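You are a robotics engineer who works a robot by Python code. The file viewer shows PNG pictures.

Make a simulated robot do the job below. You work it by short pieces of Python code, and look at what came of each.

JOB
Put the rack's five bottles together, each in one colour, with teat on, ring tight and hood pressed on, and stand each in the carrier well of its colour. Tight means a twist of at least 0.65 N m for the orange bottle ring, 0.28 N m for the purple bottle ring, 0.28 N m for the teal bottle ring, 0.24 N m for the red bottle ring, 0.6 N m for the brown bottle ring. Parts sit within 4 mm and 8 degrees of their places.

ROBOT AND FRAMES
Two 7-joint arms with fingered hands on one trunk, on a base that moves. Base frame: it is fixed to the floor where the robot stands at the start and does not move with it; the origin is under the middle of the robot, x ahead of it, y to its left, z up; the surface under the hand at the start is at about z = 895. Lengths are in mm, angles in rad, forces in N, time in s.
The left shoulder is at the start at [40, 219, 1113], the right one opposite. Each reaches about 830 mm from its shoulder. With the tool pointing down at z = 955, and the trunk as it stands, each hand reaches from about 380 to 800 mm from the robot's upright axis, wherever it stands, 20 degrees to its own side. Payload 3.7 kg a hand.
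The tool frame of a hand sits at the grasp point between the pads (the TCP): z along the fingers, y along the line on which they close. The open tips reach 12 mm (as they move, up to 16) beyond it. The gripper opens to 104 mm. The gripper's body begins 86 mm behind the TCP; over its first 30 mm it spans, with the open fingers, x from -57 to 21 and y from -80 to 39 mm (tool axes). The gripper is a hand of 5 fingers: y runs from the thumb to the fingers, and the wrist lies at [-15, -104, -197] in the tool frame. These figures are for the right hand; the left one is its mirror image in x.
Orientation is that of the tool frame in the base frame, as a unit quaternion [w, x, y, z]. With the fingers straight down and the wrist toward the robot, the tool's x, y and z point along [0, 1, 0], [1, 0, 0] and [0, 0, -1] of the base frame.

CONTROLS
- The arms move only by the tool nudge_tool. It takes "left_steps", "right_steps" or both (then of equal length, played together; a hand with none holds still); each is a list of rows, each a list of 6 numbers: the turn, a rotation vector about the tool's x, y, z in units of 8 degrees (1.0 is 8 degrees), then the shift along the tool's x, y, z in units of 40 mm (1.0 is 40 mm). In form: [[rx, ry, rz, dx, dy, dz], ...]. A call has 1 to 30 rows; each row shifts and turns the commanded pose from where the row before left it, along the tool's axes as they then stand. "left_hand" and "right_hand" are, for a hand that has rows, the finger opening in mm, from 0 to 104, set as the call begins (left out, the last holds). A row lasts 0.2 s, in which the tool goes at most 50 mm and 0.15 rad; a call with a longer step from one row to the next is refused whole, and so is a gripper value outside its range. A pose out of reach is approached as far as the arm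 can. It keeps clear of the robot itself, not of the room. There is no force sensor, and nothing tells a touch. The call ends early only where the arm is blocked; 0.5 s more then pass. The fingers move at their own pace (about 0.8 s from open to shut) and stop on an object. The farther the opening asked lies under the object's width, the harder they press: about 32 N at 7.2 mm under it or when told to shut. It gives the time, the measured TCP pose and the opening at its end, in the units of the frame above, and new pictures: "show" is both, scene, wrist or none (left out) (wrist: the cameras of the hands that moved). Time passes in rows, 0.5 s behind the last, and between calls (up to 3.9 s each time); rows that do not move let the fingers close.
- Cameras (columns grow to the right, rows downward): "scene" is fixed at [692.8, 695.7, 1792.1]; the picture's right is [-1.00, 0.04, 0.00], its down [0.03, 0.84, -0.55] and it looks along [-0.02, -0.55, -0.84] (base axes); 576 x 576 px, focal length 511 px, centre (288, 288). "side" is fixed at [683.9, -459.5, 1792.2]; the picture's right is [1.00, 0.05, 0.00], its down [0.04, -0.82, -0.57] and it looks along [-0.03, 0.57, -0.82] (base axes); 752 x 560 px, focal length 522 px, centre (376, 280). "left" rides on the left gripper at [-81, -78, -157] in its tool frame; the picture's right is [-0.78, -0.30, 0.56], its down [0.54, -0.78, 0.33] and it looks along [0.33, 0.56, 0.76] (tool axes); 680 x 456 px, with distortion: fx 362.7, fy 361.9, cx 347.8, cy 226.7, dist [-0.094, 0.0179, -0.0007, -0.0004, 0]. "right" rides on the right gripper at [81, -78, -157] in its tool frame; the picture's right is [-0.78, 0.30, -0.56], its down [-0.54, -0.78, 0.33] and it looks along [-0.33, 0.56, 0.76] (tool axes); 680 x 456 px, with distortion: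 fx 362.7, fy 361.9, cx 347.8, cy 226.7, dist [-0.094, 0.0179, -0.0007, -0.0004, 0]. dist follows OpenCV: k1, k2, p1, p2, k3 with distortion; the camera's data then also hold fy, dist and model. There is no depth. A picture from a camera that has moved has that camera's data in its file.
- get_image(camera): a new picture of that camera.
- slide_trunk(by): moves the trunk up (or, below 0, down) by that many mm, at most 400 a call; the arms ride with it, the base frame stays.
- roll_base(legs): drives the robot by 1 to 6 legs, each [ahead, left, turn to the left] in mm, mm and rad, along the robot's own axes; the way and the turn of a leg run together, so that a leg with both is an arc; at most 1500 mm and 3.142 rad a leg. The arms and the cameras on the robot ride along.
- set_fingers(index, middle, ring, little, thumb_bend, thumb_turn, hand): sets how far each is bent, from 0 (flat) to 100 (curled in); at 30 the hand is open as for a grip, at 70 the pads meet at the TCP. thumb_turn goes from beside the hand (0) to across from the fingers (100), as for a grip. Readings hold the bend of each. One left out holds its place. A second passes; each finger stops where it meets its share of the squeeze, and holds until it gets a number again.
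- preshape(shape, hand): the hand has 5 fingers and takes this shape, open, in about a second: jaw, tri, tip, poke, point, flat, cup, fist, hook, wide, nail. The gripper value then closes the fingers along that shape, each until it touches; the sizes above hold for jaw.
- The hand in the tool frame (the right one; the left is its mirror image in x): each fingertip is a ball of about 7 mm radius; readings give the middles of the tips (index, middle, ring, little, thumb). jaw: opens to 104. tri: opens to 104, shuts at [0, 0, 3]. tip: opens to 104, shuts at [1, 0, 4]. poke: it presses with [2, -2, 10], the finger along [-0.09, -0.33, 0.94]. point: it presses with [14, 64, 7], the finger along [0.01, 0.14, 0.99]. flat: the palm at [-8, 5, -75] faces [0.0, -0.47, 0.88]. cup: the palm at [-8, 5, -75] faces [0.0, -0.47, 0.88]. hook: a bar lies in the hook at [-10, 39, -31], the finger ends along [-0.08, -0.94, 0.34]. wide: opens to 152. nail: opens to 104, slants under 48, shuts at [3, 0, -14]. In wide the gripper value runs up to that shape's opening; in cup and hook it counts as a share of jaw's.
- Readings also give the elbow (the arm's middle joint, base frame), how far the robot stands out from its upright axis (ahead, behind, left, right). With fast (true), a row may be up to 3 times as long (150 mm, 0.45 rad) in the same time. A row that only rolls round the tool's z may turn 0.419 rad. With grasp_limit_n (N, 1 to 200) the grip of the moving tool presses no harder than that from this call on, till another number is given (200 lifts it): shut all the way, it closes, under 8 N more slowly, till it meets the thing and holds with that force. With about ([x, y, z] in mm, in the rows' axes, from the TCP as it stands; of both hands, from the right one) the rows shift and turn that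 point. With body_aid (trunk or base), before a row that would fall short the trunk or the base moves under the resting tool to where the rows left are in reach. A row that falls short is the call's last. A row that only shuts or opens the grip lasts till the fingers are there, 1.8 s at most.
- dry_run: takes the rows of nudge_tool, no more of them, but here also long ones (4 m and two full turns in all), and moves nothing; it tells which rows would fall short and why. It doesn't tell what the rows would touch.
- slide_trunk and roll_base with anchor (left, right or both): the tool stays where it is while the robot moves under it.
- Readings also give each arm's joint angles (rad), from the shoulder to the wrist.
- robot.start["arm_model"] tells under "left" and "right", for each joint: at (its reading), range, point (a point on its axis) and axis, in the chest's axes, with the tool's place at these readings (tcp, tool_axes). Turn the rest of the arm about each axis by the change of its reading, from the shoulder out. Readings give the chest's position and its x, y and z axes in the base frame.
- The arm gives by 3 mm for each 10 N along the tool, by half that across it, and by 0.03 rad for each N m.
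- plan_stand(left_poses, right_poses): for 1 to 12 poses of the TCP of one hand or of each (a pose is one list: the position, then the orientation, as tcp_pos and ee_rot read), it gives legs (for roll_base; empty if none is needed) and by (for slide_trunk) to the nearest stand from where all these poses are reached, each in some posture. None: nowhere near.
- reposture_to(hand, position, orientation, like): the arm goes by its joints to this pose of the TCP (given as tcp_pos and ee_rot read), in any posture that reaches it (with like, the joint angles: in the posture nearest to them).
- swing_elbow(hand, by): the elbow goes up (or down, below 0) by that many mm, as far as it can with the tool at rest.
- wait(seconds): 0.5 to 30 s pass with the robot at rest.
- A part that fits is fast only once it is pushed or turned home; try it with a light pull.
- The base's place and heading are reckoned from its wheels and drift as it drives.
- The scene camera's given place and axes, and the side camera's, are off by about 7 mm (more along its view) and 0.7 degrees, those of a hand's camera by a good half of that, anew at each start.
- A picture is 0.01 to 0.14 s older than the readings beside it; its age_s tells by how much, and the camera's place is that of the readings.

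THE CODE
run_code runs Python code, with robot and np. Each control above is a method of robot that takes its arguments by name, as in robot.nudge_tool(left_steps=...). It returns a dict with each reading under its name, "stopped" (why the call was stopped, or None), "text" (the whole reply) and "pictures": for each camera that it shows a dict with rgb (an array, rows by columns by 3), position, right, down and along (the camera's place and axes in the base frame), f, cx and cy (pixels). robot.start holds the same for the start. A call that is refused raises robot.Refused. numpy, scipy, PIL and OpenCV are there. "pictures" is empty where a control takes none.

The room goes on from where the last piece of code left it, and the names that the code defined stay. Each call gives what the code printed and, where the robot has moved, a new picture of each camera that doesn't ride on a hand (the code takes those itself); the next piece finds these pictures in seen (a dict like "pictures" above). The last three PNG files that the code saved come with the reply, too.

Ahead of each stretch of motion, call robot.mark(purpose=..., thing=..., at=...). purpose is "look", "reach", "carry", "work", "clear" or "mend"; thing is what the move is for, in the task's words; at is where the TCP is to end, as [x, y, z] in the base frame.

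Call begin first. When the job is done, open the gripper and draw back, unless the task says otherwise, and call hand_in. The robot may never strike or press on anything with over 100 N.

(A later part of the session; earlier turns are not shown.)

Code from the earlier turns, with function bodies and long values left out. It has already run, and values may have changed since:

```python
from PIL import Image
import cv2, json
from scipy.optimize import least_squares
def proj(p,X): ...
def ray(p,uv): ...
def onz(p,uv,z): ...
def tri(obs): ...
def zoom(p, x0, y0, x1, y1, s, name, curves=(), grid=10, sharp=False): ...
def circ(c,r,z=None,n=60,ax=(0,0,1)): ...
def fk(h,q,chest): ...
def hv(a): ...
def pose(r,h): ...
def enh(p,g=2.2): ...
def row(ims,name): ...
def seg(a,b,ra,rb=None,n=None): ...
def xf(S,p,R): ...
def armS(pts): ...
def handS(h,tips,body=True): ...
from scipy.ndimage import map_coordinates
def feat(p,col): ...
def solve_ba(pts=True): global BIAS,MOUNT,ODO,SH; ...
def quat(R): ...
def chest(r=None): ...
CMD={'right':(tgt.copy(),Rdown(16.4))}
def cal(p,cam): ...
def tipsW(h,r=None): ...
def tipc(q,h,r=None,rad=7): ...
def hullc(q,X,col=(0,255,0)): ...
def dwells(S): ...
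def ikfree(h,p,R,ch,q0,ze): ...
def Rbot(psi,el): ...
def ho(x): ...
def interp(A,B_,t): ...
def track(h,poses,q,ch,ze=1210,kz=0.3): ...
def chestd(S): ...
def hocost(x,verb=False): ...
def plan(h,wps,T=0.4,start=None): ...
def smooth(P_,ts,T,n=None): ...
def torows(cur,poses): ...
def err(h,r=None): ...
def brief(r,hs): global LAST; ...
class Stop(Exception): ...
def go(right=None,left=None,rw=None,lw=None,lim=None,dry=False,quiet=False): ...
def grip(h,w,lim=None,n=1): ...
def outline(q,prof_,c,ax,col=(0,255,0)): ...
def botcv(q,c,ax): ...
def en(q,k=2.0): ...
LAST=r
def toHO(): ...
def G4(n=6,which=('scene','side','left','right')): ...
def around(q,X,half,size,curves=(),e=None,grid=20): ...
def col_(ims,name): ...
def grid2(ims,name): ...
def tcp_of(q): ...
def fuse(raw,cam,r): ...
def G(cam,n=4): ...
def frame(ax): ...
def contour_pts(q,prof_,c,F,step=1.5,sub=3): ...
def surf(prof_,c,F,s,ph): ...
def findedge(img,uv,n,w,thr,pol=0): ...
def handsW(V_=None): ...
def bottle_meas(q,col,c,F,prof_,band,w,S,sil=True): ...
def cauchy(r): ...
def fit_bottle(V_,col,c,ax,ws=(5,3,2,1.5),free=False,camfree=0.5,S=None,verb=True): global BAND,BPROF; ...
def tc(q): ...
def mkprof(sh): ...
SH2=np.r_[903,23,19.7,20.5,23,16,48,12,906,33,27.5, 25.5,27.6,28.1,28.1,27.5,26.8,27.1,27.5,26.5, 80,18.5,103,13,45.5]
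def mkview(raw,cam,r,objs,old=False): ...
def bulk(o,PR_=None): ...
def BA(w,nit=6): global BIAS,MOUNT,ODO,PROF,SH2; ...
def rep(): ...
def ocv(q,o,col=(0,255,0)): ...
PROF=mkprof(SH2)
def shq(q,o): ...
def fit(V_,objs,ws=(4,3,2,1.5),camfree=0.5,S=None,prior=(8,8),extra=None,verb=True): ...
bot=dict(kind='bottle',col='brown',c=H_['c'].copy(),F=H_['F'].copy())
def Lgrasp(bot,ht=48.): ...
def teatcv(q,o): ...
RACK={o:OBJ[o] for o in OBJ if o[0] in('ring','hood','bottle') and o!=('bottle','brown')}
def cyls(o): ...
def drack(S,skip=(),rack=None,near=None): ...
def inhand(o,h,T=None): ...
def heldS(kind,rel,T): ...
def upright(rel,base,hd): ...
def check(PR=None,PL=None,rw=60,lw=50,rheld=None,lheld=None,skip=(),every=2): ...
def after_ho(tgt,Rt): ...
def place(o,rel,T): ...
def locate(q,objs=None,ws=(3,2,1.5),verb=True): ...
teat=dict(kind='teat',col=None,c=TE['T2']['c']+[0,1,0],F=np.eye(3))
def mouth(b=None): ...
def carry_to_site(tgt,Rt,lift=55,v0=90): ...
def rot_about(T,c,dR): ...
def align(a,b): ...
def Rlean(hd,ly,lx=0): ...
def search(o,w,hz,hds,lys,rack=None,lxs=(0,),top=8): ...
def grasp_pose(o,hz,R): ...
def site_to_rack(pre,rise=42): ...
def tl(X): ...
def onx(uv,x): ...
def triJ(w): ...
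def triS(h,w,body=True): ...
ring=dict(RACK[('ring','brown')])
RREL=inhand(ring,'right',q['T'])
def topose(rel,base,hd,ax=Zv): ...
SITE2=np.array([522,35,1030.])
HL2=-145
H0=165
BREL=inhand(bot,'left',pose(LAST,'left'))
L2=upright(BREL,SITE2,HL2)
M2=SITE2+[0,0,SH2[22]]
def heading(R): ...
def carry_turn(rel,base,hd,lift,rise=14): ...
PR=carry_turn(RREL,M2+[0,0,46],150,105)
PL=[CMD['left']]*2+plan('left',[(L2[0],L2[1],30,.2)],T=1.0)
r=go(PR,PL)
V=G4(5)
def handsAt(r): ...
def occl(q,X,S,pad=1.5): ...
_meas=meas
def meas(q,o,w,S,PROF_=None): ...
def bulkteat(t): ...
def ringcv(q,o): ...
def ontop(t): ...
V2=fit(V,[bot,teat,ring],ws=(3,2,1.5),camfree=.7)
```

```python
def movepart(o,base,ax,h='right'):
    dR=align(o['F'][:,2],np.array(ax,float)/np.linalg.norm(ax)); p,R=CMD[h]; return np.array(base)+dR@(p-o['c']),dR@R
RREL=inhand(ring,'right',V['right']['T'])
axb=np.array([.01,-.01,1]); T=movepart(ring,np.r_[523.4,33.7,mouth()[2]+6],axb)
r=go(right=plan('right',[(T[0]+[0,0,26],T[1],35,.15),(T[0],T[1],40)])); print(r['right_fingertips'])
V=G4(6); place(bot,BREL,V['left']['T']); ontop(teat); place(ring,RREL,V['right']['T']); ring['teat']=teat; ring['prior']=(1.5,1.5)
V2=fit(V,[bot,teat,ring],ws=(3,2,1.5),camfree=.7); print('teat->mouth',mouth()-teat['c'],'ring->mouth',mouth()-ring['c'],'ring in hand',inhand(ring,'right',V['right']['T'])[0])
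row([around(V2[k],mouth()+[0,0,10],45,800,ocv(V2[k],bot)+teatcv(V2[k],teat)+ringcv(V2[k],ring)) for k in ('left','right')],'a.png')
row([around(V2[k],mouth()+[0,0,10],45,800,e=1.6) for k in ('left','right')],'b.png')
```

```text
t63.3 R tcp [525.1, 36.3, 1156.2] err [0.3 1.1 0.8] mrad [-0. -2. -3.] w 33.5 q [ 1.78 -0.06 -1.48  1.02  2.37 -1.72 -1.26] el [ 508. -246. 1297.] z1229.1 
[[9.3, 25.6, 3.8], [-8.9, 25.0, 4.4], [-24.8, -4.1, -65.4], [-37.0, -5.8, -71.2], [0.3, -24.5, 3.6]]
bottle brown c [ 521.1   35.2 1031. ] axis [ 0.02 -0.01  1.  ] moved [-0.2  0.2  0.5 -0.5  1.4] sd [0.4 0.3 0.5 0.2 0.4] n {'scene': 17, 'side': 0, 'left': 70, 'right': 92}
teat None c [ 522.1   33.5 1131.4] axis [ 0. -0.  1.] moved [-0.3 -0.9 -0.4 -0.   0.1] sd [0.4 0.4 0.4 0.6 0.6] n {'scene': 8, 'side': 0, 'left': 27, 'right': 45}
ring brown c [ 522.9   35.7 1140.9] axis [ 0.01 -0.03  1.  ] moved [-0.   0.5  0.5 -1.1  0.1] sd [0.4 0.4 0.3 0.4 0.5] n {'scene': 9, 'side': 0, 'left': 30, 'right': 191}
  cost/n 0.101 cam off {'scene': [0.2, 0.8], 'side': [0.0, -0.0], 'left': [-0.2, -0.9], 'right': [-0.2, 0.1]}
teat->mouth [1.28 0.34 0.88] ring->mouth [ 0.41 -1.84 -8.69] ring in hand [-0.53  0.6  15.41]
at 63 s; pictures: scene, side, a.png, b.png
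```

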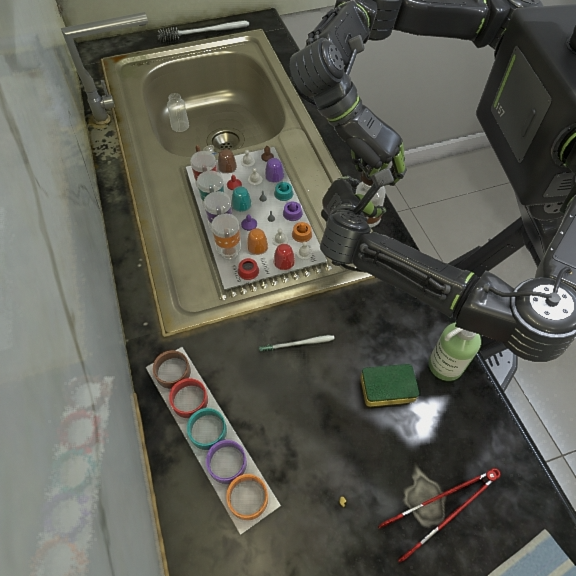

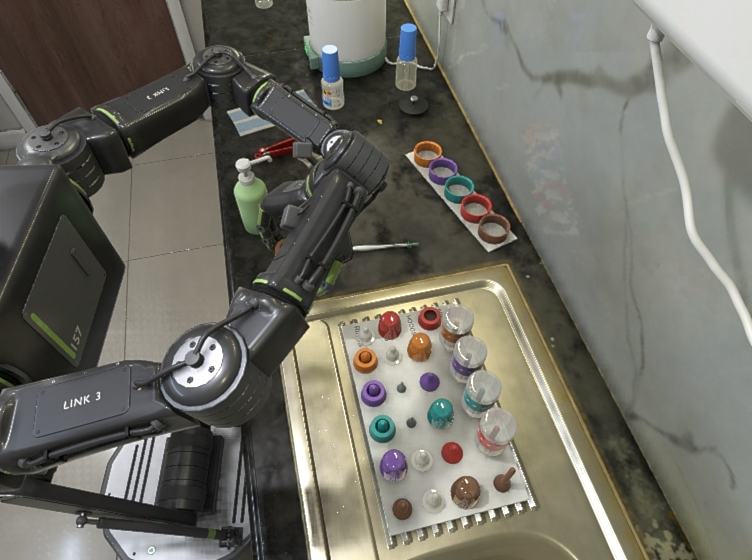

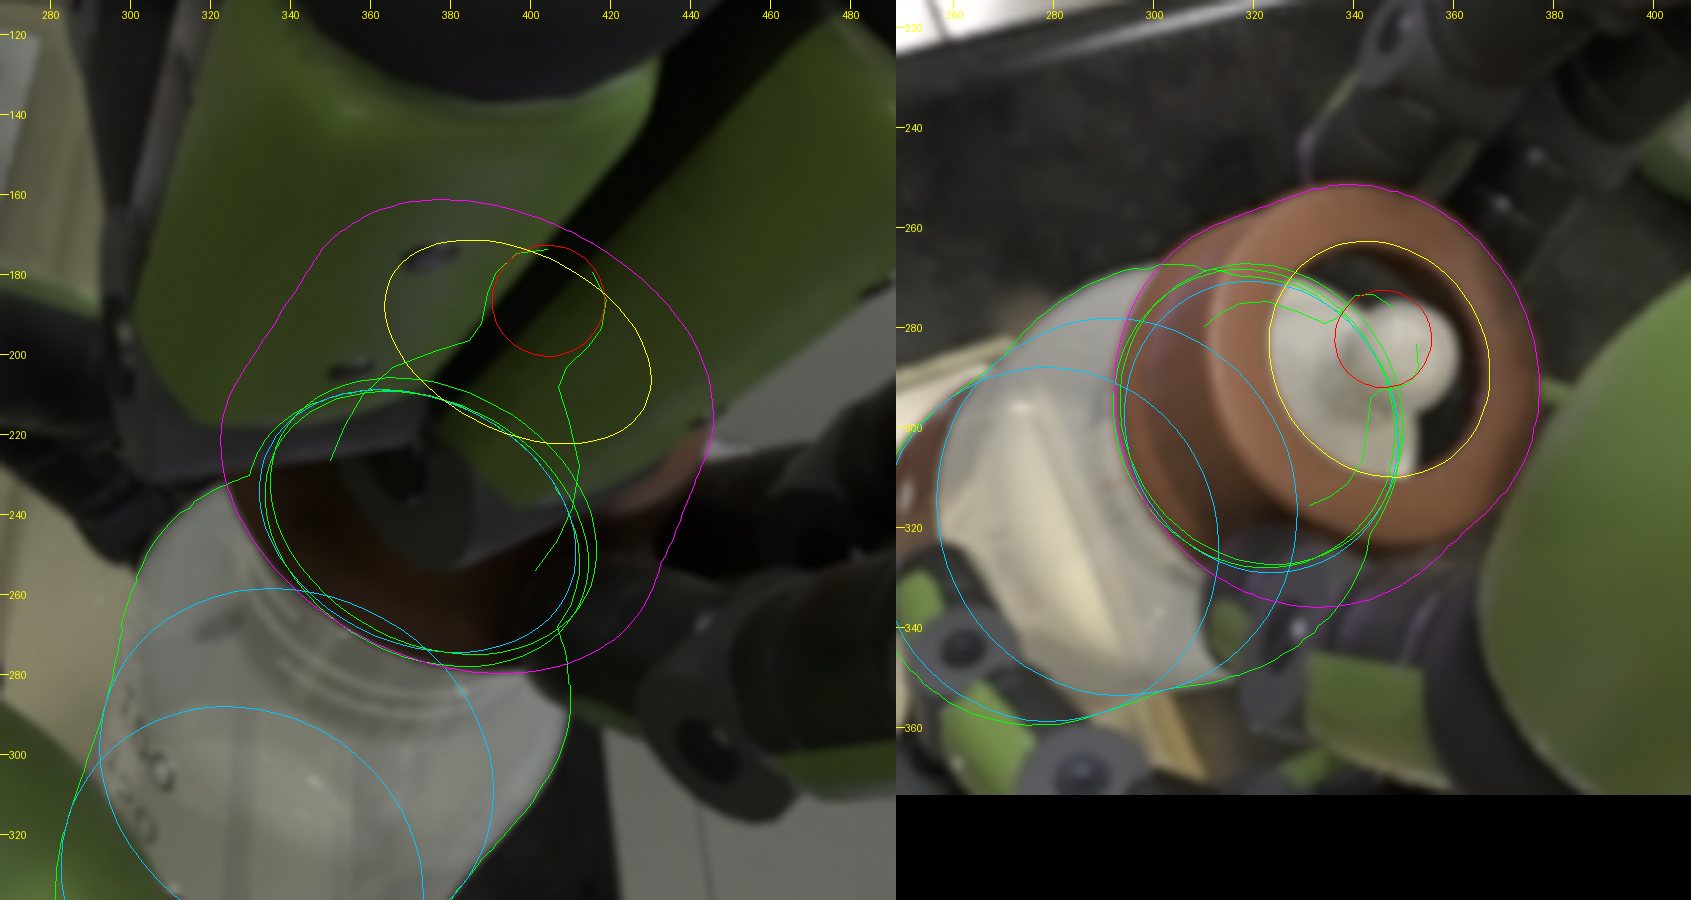

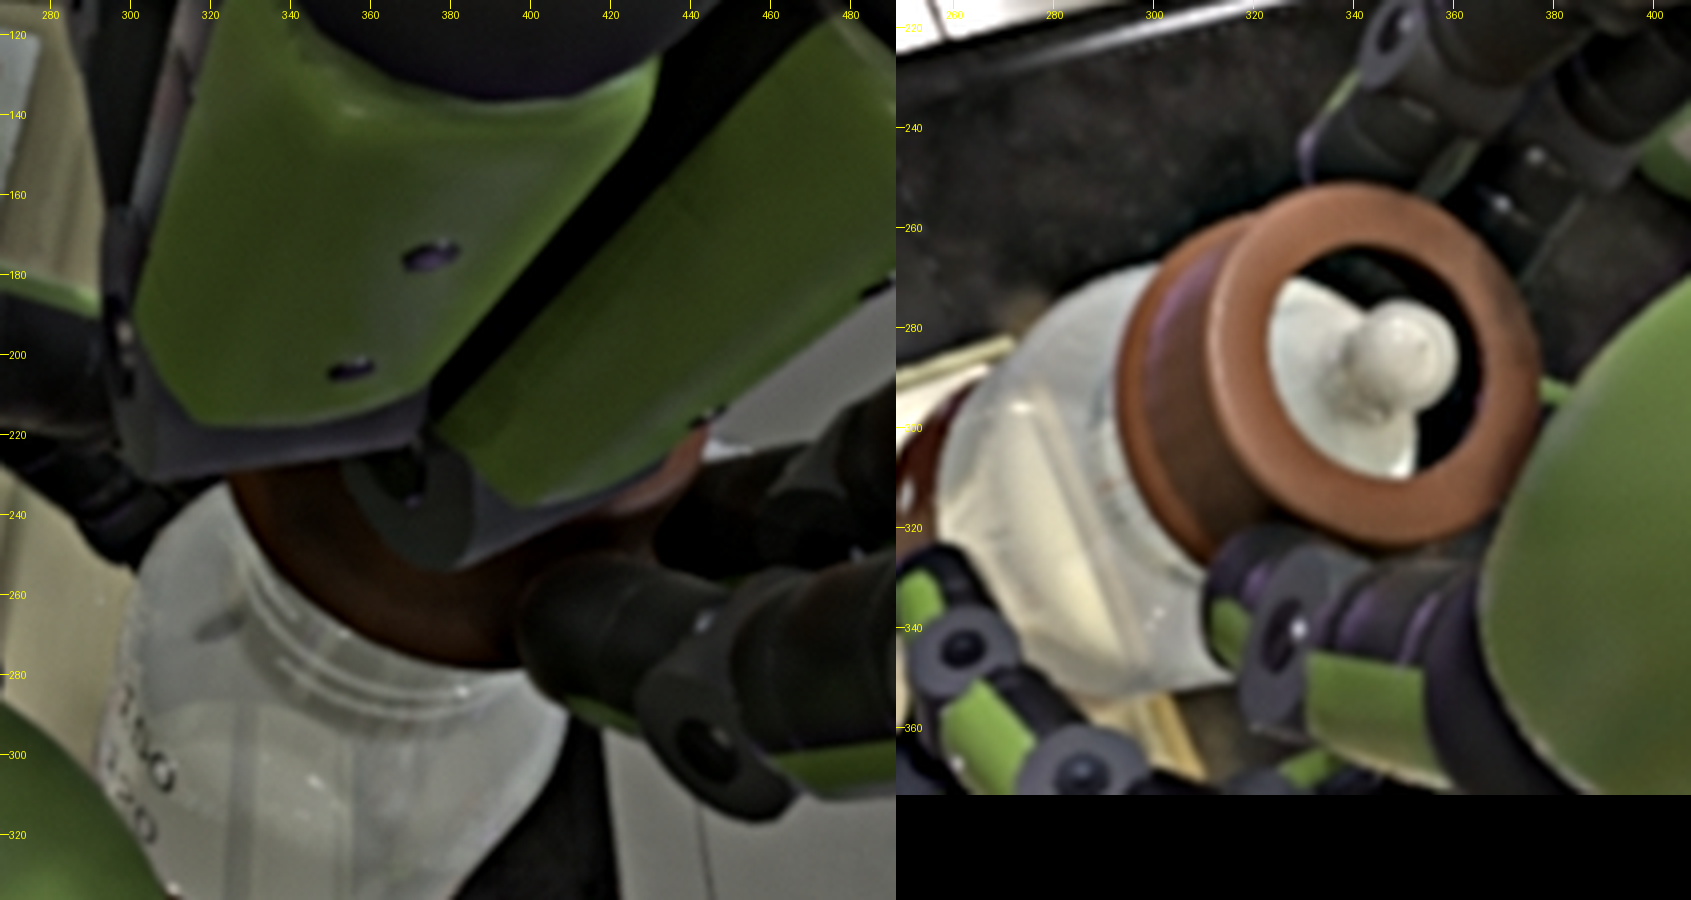

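```python
def tipfind(q,X,w=(7,4,2,1.5),rad=5.3):
    uv=proj(q,X)[0]; rp=rad*q['f']/((X-q['position'])@q['along']); ph=np.linspace(0,2*np.pi,48,endpoint=False); n=np.c_[np.cos(ph),np.sin(ph)]; f=q['f32'].astype(np.float32)
    d=proj(q,X+[0,0,-8])[0]-uv; d/=np.linalg.norm(d); use=(n@d)<.45
    for w_ in w:
        e,ok=findedge(f,uv+rp*n,n,w_,3,pol=-1); ok&=use
        uv=least_squares(lambda c:cauchy((np.linalg.norm(e[ok]-c,axis=1)-rp)/.5),uv).x
    return uv
qR=V2['right']; uv=tipfind(qR,mouth()+[0,0,33]); print(uv)
for dz in (32,33,34): print(dz,onz(qR,uv,mouth()[2]+dz))
print('mouth',mouth(),'ring',ring['c'],ring['c']+ring['F'][:,2]*20)
def closest(A,B_):
    d=np.linalg.norm(A[:,None,:3]-B_[None,:,:3],axis=2)-A[:,None,3]-B_[None,:,3]; i,j=np.unravel_index(d.argmin(),d.shape); return d.min(),i,j
SLn=triS('left',49); SRn=triS('right',37); TL=pose(LAST,'left')
for hd in (150,135,120,105,90,75,65,55):
    for dz in (0,-10,-16):
        T=topose(RREL,mouth()+[0,0,dz],hd); d,i,j=closest(xf(SRn,*T),xf(SLn,*TL)); print(hd,dz,round(d,1),SRn[i,:3].round(),SLn[j,:3].round(),end=' | ')
    print()
```

```text
[352.47 278.59]
32 [ 520.14   37.88 1164.24]
33 [ 520.41   37.31 1165.24]
34 [ 520.69   36.73 1166.24]
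mouth [ 523.34   33.82 1132.24] ring [ 522.93   35.66 1140.93] [ 523.02   35.06 1160.92]
150 0 15.7 [  0. -26.   3.] [-13.  34. -57.] | 150 -10 10.3 [  0. -26.   3.] [-13.  38. -46.] | 150 -16 7.0 [  0. -26.   3.] [-13.  38. -46.] | 
135 0 20.1 [-44.  13. -42.] [ -6. -12. -97.] | 135 -10 12.1 [-43.   8. -42.] [ -6. -12. -97.] | 135 -16 7.7 [-43.   8. -42.] [ -6. -12. -97.] | 
120 0 17.8 [-44.  13. -42.] [ -6. -12. -97.] | 120 -10 9.4 [-44.  13. -42.] [ -6. -12. -97.] | 120 -16 4.7 [-44.  13. -42.] [ -6. -12. -97.] | 
105 0 19.8 [-44.  13. -42.] [ -9.   3. -88.] | 105 -10 10.3 [-44.  13. -42.] [ -9.   3. -88.] | 105 -16 4.8 [-44.  13. -42.] [ -9.   3. -88.] | 
90 0 15.8 [ -9.  39. -10.] [ -3. -31. -78.] | 90 -10 9.9 [ -9.  39. -10.] [ -3. -31. -78.] | 90 -16 6.9 [ -9.  39. -10.] [ -3. -36. -68.] | 
75 0 10.4 [ -9.  39. -10.] [ -9.   3. -88.] | 75 -10 6.7 [ -8.  44. -22.] [ -6. -12. -97.] | 75 -16 4.4 [ -8.  47. -28.] [ -6. -12. -97.] | 
65 0 6.0 [ -9.  39. -10.] [ -9.   3. -88.] | 65 -10 2.0 [ -9.  42. -16.] [ -9.   3. -88.] | 65 -16 0.0 [ -8.  44. -22.] [ -9.   3. -88.] | 
55 0 3.8 [ -9.  39. -10.] [ -9.   3. -88.] | 55 -10 -0.8 [ -9.  42. -16.] [ -9.   3. -88.] | 55 -16 -3.3 [ -8.  44. -22.] [ -9.   3. -88.] |
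at 63 s; pictures: none, as the robot has not moved
```

```python
for dz in (32,33,34): print(dz,onz(qR,(350.3,285.6),mouth()[2]+dz))
def tipfind(q,X,rad=5.3,rng_=7):
    uv=proj(q,X)[0]; rp=rad*q['f']/((X-q['position'])@q['along']); ph=np.linspace(0,2*np.pi,40,endpoint=False); n=np.c_[np.cos(ph),np.sin(ph)]; f=q['f32'].astype(np.float32).min(2)
    d=proj(q,X+[0,0,-8])[0]-uv; d/=np.linalg.norm(d); n=n[(n@d)<.3]; g=np.arange(-rng_,rng_+.1,.25); C=uv+np.stack(np.meshgrid(g,g),-1).reshape(-1,2)
    def at(r_): P_=C[:,None]+r_*n[None]; return map_coordinates(f,[P_[...,1],P_[...,0]],order=1)
    s=np.sqrt(np.clip(at(rp-1.3)-at(rp+1.3),0,None)).mean(1); return C[s.argmax()]
print(tipfind(qR,mouth()+[0,0,33]))
```

```text
32 [ 523.86   35.91 1164.24]
33 [ 524.11   35.35 1165.24]
34 [ 524.37   34.79 1166.24]
[350.71 285.26]
at 63 s; pictures: none, as the robot has not moved
```

```python
def bgshift(a,b,box):
    x0,y0,x1,y1=box; A=cv2.GaussianBlur(a['f32'].astype(np.float32).mean(2),(0,0),1)[y0:y1,x0:x1].copy(); B_=cv2.GaussianBlur(b['f32'].astype(np.float32).mean(2),(0,0),1)[y0:y1,x0:x1].copy()
    try: cc,W=cv2.findTransformECC(A,B_,np.eye(2,3,dtype=np.float32),cv2.MOTION_TRANSLATION,(3,100,1e-6),None,1)
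    except cv2.error: return np.array([np.nan]*3)
    return np.r_[W[:,2],cc].round(2)
def depth(qR,ring):
    """how far the ring's base is below the teat's base, from the tip seen by the right camera"""
    a=ring['F'][:,2]; uv=tipfind(qR,mouth()+a*33.3,rng_=9); d=ray(qR,uv); A=np.c_[a,-d]; t=np.linalg.lstsq(A,qR['position']-ring['c'],rcond=None)[0]
    return t[0]-33.3,ring['c']+a*t[0]-(qR['position']+d*t[1]),uv
def look_ring(tag='a.png',n=4):
    global V,RREL
    V=G4(n,('left','right')); place(ring,RREL,V['right']['T']); ring['prior']=(1,1); ontop(teat); fit({'right':V['right']},[ring],ws=(2,1.5),camfree=.05,verb=False); rel=inhand(ring,'right',V['right']['T'])
    dp,off,uv=depth(V['right'],ring); print('ring in hand',rel[0].round(1),rel[1][:,2].round(3),'ring',ring['c'].round(1),'depth',round(dp,1),'miss',off.round(1),'tip px',uv.round(1))
    print('L bottle shift',bgshift(REF['left'],V['left'],(285,290,405,345)),'L bg',bgshift(REF['left'],V['left'],(0,0,200,140)),bgshift(REF['left'],V['left'],(430,340,680,456)))
    if tag: row([around(V[k],mouth()+[0,0,0],45,750,ringcv(V[k],ring) if k=='right' else [],e=1.4) for k in ('left','right')],tag)
REF=dict(V); Image.fromarray(V['left']['rgb']).save('b.png')
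robot.mark(purpose='work',thing='brown ring',at=list(CMD['right'][0]+[0,0,-20]))
p,R=CMD['right']; r=go(right=plan('right',[(p+[.8,-.6,-4],R,20),(p+[.8,-.6,-16.5],R,14)])); brief(r,['left'])
look_ring()
```

```text
t65.1 R tcp [524.1, 35.7, 1143.7] err [-1.5  1.1  4.8] mrad [ 3.  5. -2.] w 33.9 q [ 1.75 -0.05 -1.48  1.04  2.35 -1.7  -1.26] el [ 513. -245. 1287.] z1229.1 
t65.1 L tcp [523.5, 35.6, 1076.4] err [ 0.1 -1.  -2.8] mrad [ 0. -1.  3.] w 41.4 q [ 1.52  0.9  -1.61  1.66  2.55 -1.12 -0.26] el [ 349.  376. 1217.] z1229.1 
ring in hand [-0.   0.5 14.3] [ 0.17 -0.03 -0.98] ring [ 522.2   34.9 1129.1] depth 5.4 miss [-0.6 -0.3 -0. ] tip px [361.5 276.7]
L bottle shift [-3.5   3.9   0.91] L bg [-0.2  -1.52  1.  ] [ 1.1  -0.22  1.  ]
at 65 s; pictures: scene, side, b.png, a.png
```

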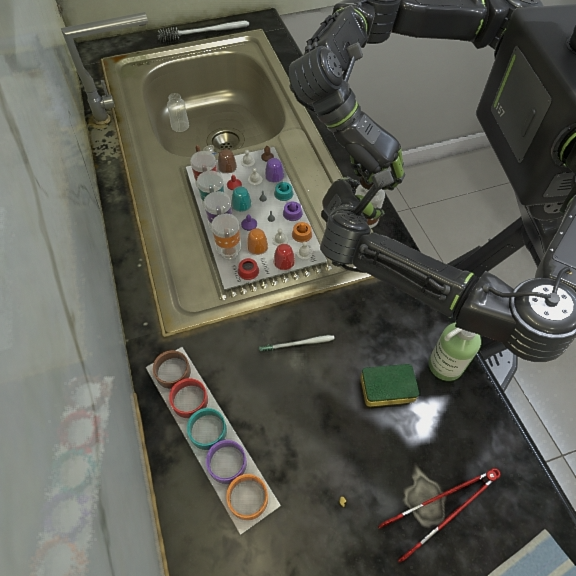

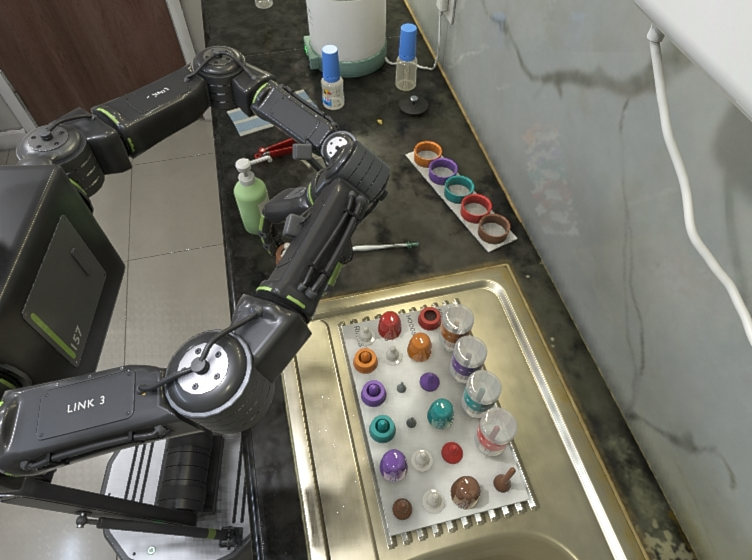

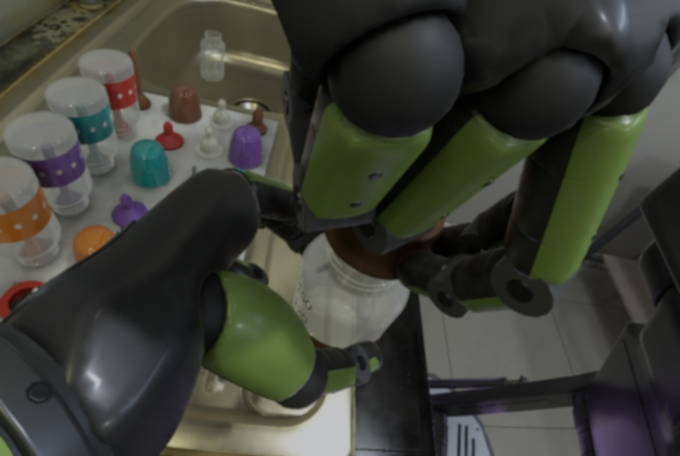

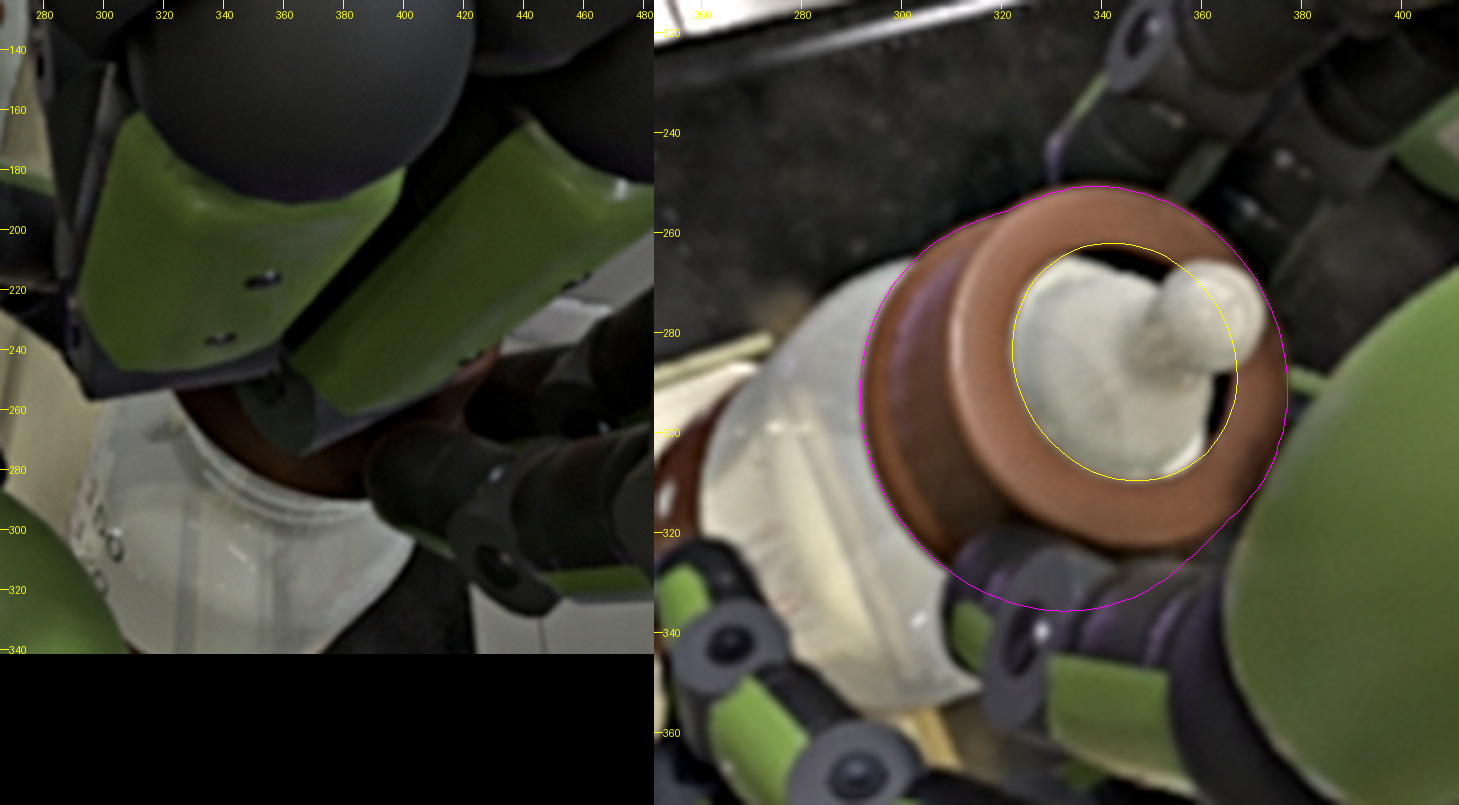

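```python
V=G4(8); place(bot,BREL,V['left']['T']); bot['c']=bot['c']+[0,0,-2]; bot['prior']=(3,4); bot['hr']=(0,92); ring['prior']=(1.5,2)
Vk={k:V[k] for k in('scene','left','right')}
V2=fit(Vk,[bot,ring],ws=(5,3,2,1.5),camfree=.5); ontop(teat); print('mouth',mouth(),'ring->mouth',mouth()-ring['c'],inhand(bot,'left',V['left']['T'])[0],BREL[0]); print(LAST['left_fingertips'],LAST['right_fingertips'])
grid2([around(V2[k],mouth()+[0,0,-25],75,800,ocv(V2[k],bot)+teatcv(V2[k],teat)+ringcv(V2[k],ring)) for k in V2]+[around(V['side'],mouth()+[0,0,-25],75,800)],'a.png')
row([zoom(enh(REF['left'],1.6),270,200,450,400,4,None),zoom(enh(V['left'],1.6),270,200,450,400,4,None)],'b.png')
```

```text
bottle brown c [ 522.3   35.8 1026.3] axis [ 0.01 -0.02  1.  ] moved [-0.   1.1  1.2  0.1  1.1] sd [0.3 0.3 0.6 0.2 0.4] n {'scene': 13, 'left': 43, 'right': 84}
ring brown c [ 522.5   35.3 1129.1] axis [ 0.01 -0.07  1.  ] moved [ 0.3  0.3  0.  -0.6 -0. ] sd [0.3 0.4 0.4 0.4 0.5] n {'scene': 7, 'left': 23, 'right': 162}
  cost/n 0.083 cam off {'scene': [0.3, 0.4], 'left': [0.3, -0.9], 'right': [0.3, 0.3]}
mouth [ 523.37   34.12 1127.55] ring->mouth [ 0.89 -1.21 -1.58] [38.01 -1.03 32.48] [37.01  0.82 32.46]
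[[-8.9, 30.5, 4.1], [9.4, 32.2, 4.1], [25.3, -4.1, -64.7], [37.0, -5.0, -70.8], [2.9, -31.2, 3.1]] [[9.3, 25.6, 3.8], [-7.9, 25.4, 3.0], [-24.8, -4.1, -65.4], [-37.0, -5.8, -71.2], [0.8, -25.2, 3.2]]
at 65 s; pictures: a.png, b.png
```

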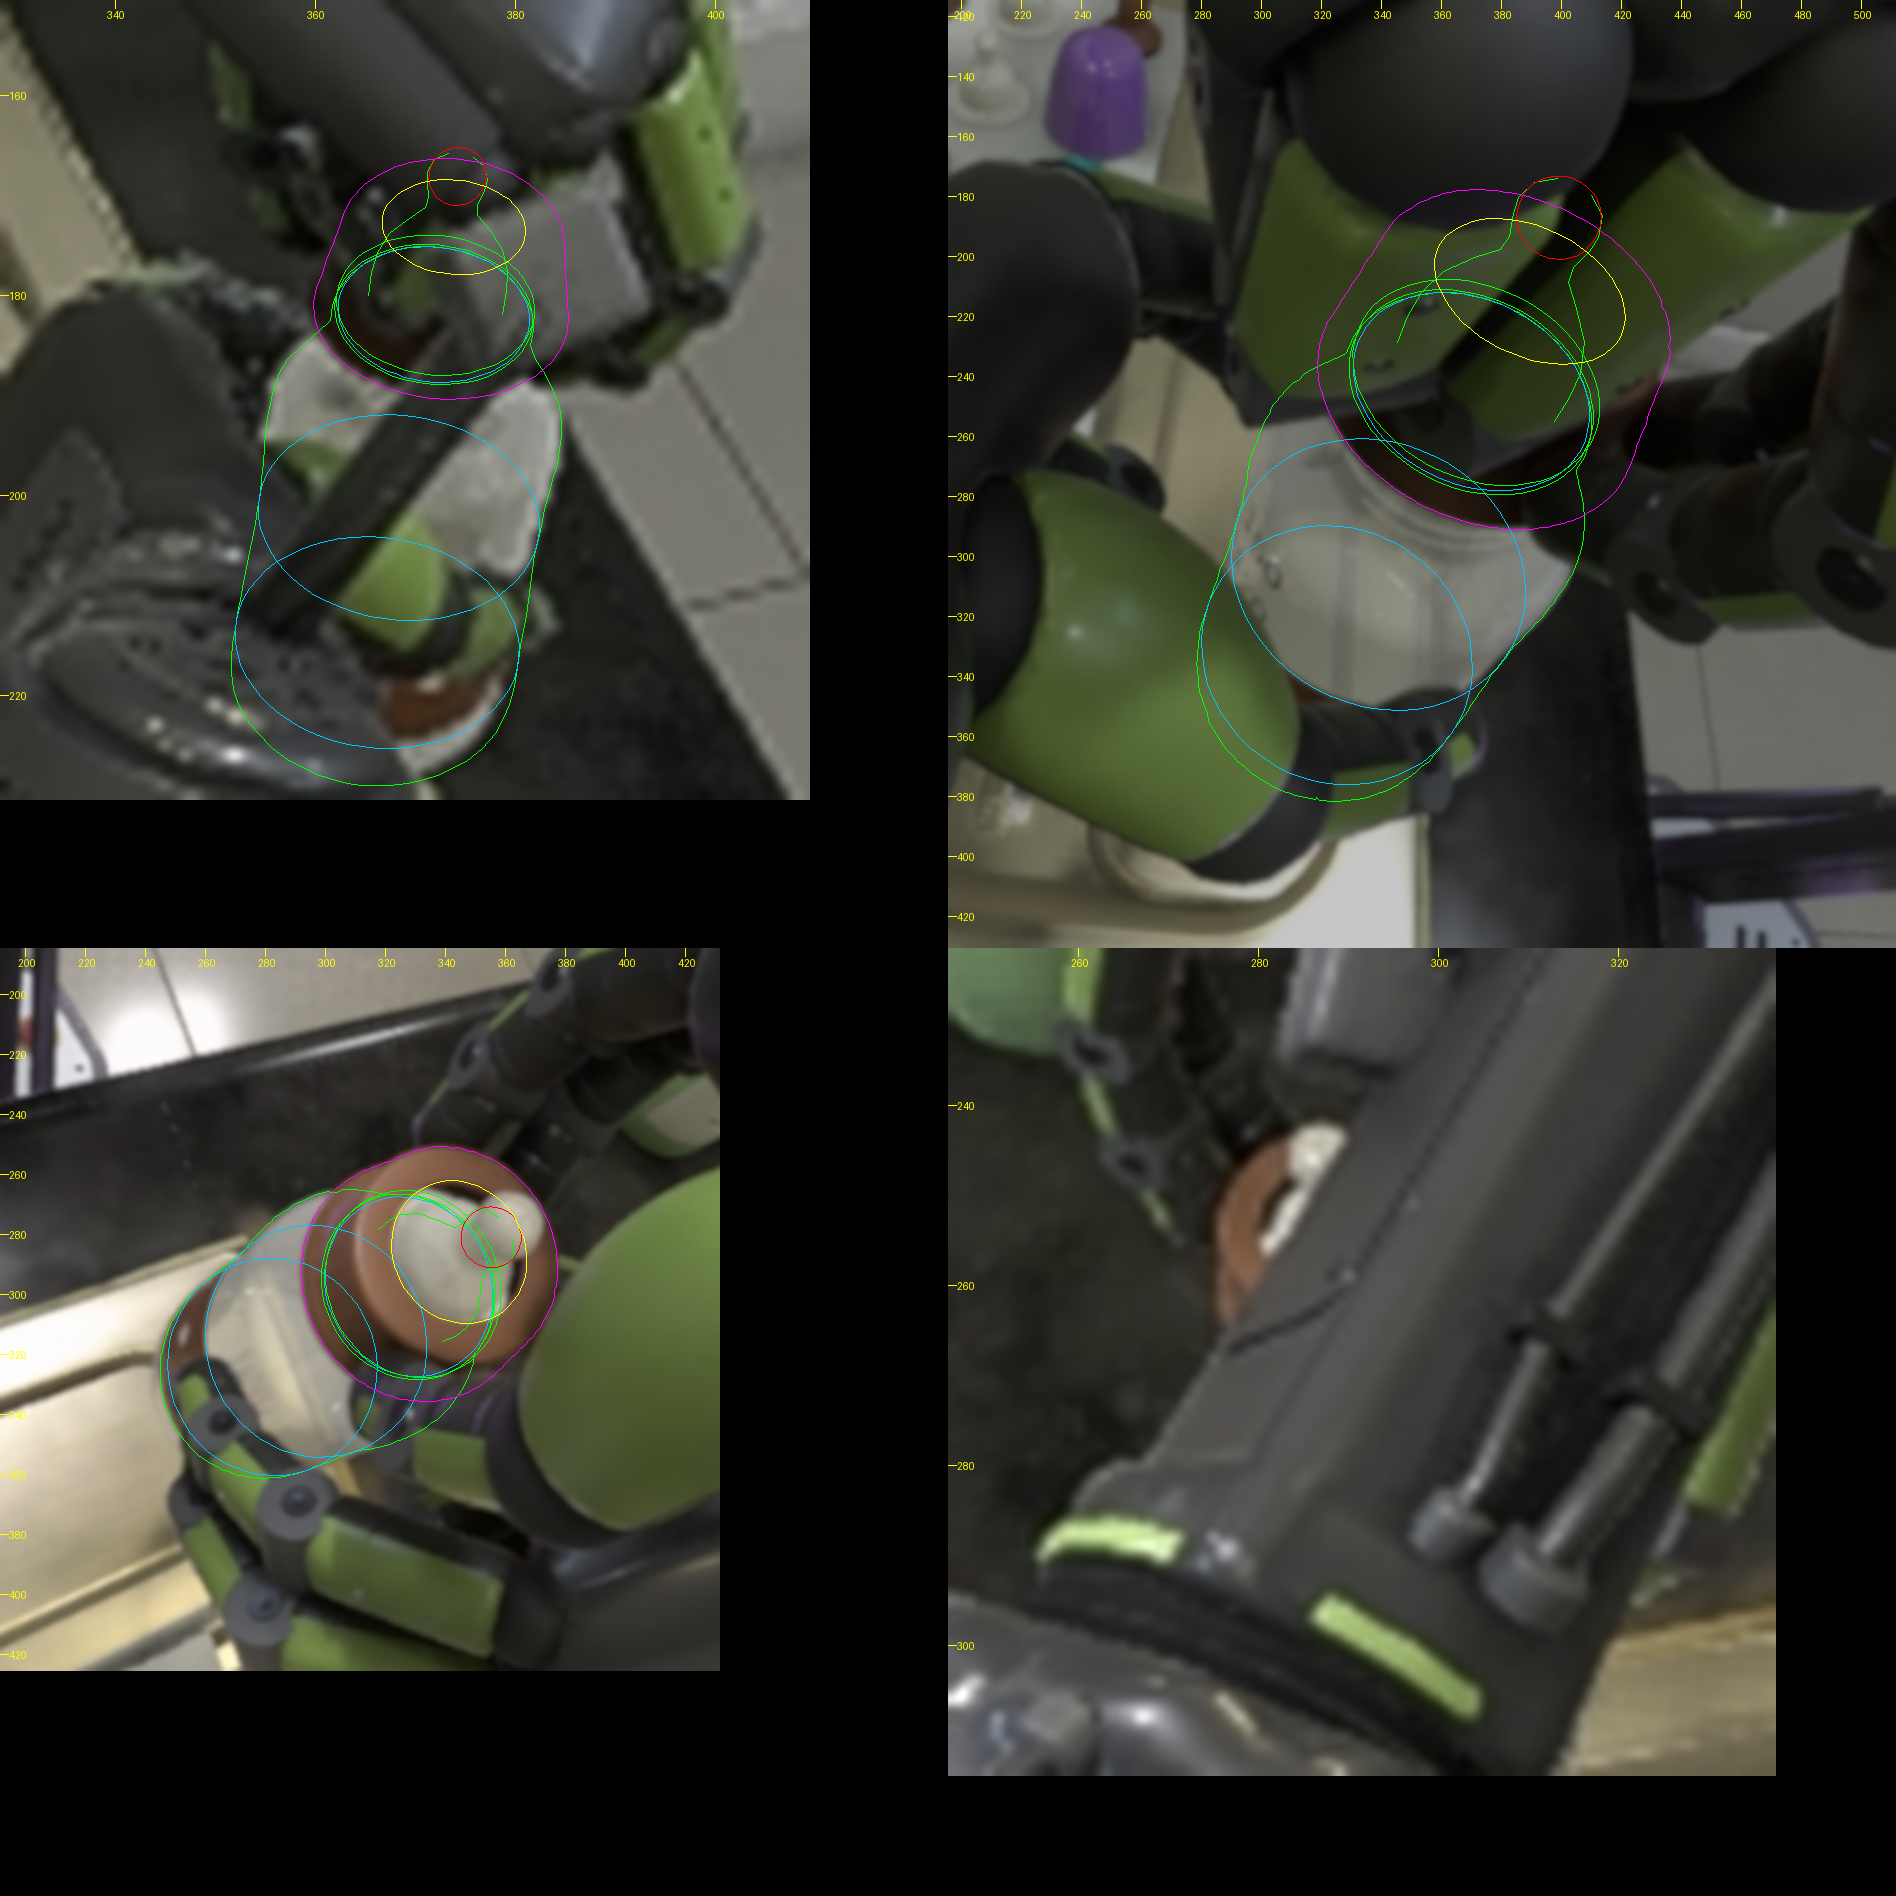

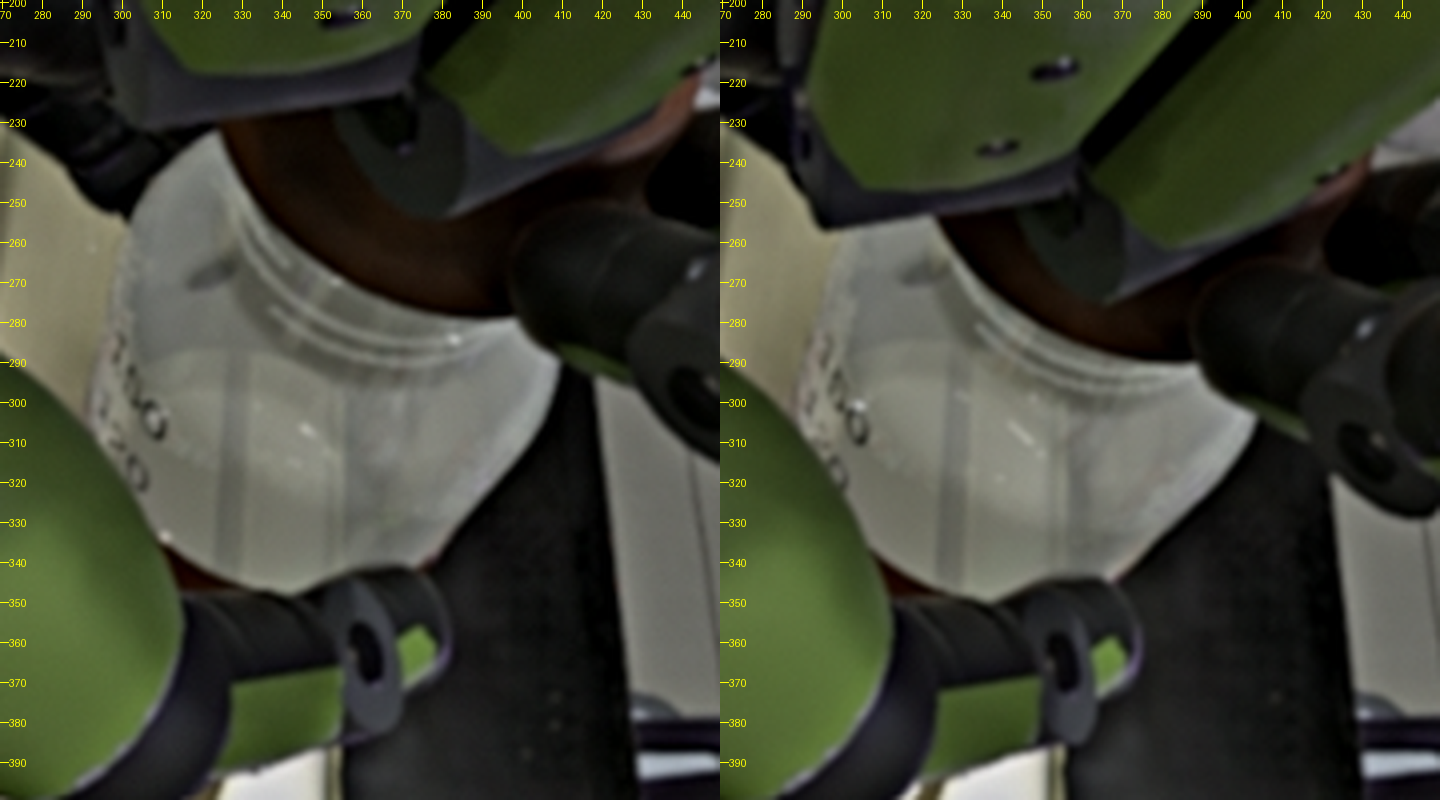

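```python
uvs=tipfind(V['side'],np.array([523,37,1162.]),rng_=4); print(uvs)
X,e=tri([(V2['right'],(361.5,276.7)),(V['side'],(286.3,245.6))]); print(X,e)
for z in (1159,1161,1163,1165,1167): print(z,onz(V2['right'],(361.5,276.7),z),onz(V['side'],(286.3,245.6),z))
zoom(enh(V['side'],1.5),268,235,300,268,24,'a.png',ringcv(V['side'],ring)+teatcv(V['side'],teat),grid=5)
row([zoom(enh(REF['right'],1.5),230,240,390,380,5,None),zoom(enh(V['right'],1.5),230,240,390,380,5,None)],'b.png')
```

```text
[286.28 245.19]
[ 519.69   41.79 1154.04] [0.005871708273066512, 0.03889214792714557]
1159 [ 521.11   38.73 1159.  ] [ 520.96   37.91 1159.  ]
1161 [ 521.68   37.49 1161.  ] [ 521.48   36.35 1161.  ]
1163 [ 522.25   36.26 1163.  ] [ 521.99   34.79 1163.  ]
1165 [ 522.82   35.03 1165.  ] [ 522.51   33.23 1165.  ]
1167 [ 523.39   33.8  1167.  ] [ 523.02   31.67 1167.  ]
at 65 s; pictures: a.png, b.png
```

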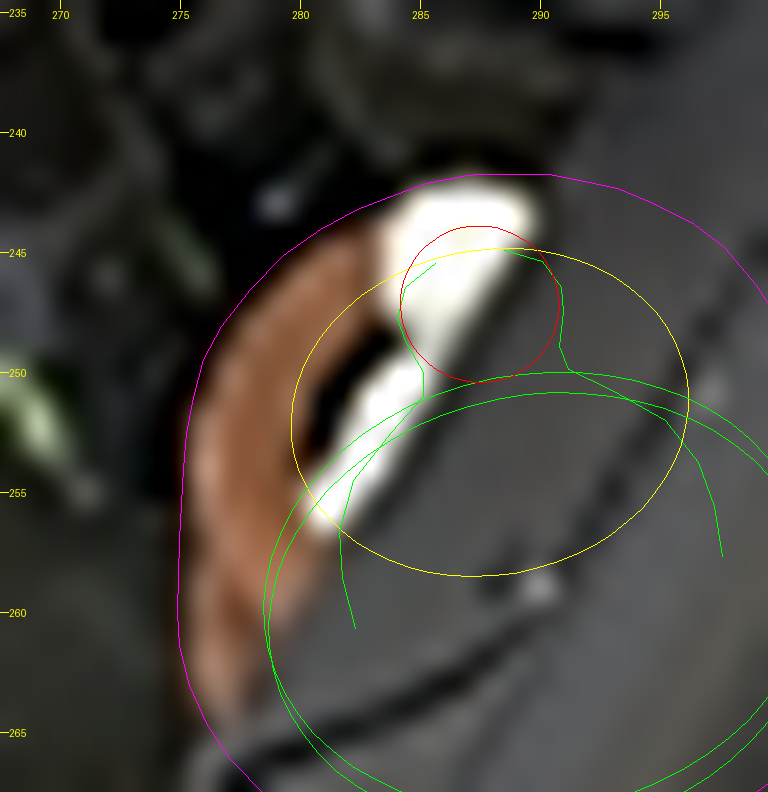

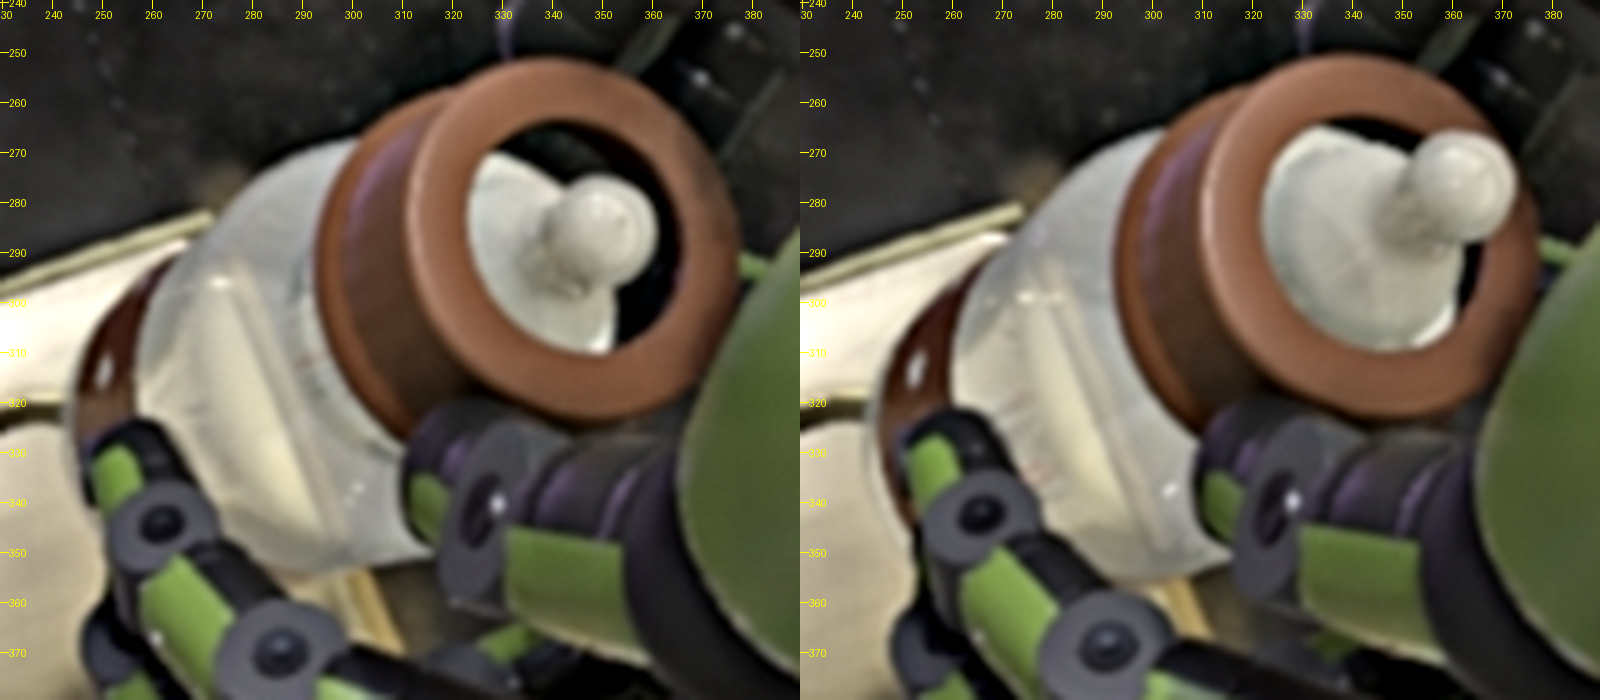

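```python
import inspect
names=[k for k,v in globals().items() if callable(v) and getattr(v,'__module__',None) in (None,'__main__',globals().get('__name__')) and not k.startswith('_')]
print(names)
print(CMD)
print(brief(LAST,['right','left']))
```

```text
['crop', 'grab', 'camR', 'proj', 'ray', 'onz', 'tri', 'zoom', 'Z', 'sa', 'sb', 'sc', 'ra', 'rb', 'lc', 'la', 'sd', 'se', 'adj', 'circ', 'ortho', 'rodr', 'fk', 'ik', 'Rz', 'hv', 'Rdown', 'RsideL', 'rk', 'stand', 'pose', 'enh', 'row', 'margin', 'seg', 'tips_jaw', 'handS', 'xf', 'armS', 'dSS', 'dcyl', 'sph', 'ikel', 'ddisp', 'tips_tri', 'fullS', 'dwall', 'dfin', 'show', 'chroma', 'feat', 'solid', 'hullpts', 'edges', 'silres', 'cone', 'planar', 'prof', 'objX', 'vcam', 'collect', 'solve_ba', 'rep', 'quat', 'chest', 'cal', 'G', 'tipsW', 'tipc', 'hullc', 'triS', 'dwells', 'ikfree', 'Rbot', 'ho', 'interp', 'track', 'chestd', 'hocost', 'plan', 'smooth', 'torows', 'err', 'brief', 'go', 'grip', 'outline', 'botcv', 'en', 'toHO', 'G4', 'around', 'col_', 'grid2', 'tcp_of', 'fuse', 'frame', 'contour_pts', 'surf', 'findedge', 'occl', 'handsW', 'bottle_meas', 'cauchy', 'fit_bottle', 'tc', 'mkprof', 'meas', 'handsAt', 'mkview', 'bulk', 'BA', 'ocv', 'shq', 'fit', 'Lgrasp', 'teatcv', 'cyls', 'drack', 'inhand', 'heldS', 'upright', 'check', 'after_ho', 'place', 'locate', 'mouth', 'carry_to_site', 'rot_about', 'align', 'Rlean', 'search', 'grasp_pose', 'site_to_rack', 'tl', 'onx', 'triJ', 'topose', 'heading', 'carry_turn', 'bulkteat', 'ringcv', 'ontop', 'movepart', 'tipfind', 'closest', 'bgshift', 'depth', 'look_ring']
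{'right': (array([ 525.61,   34.55, 1138.88]), array([[-0.5 , -0.87, -0.07],
       [-0.86,  0.5 , -0.12],
       [ 0.13, -0.  , -0.99]])), 'left': (array([ 523.42,   36.62, 1079.19]), array([[ 0.51,  0.58, -0.64],
       [ 0.37, -0.82, -0.45],
       [-0.78, -0.01, -0.63]]))}
t65.1 R tcp [524.1, 35.7, 1143.7] err [-1.5  1.1  4.8] mrad [ 3.  5. -2.] w 33.9 q [ 1.75 -0.05 -1.48  1.04  2.35 -1.7  -1.26] el [ 513. -245. 1287.] z1229.1 
t65.1 L tcp [523.5, 35.6, 1076.4] err [ 0.1 -1.  -2.8] mrad [ 0. -1.  3.] w 41.4 q [ 1.52  0.9  -1.61  1.66  2.55 -1.12 -0.26] el [ 349.  376. 1217.] z1229.1 
None
at 65 s; pictures: none, as the robot has not moved
```

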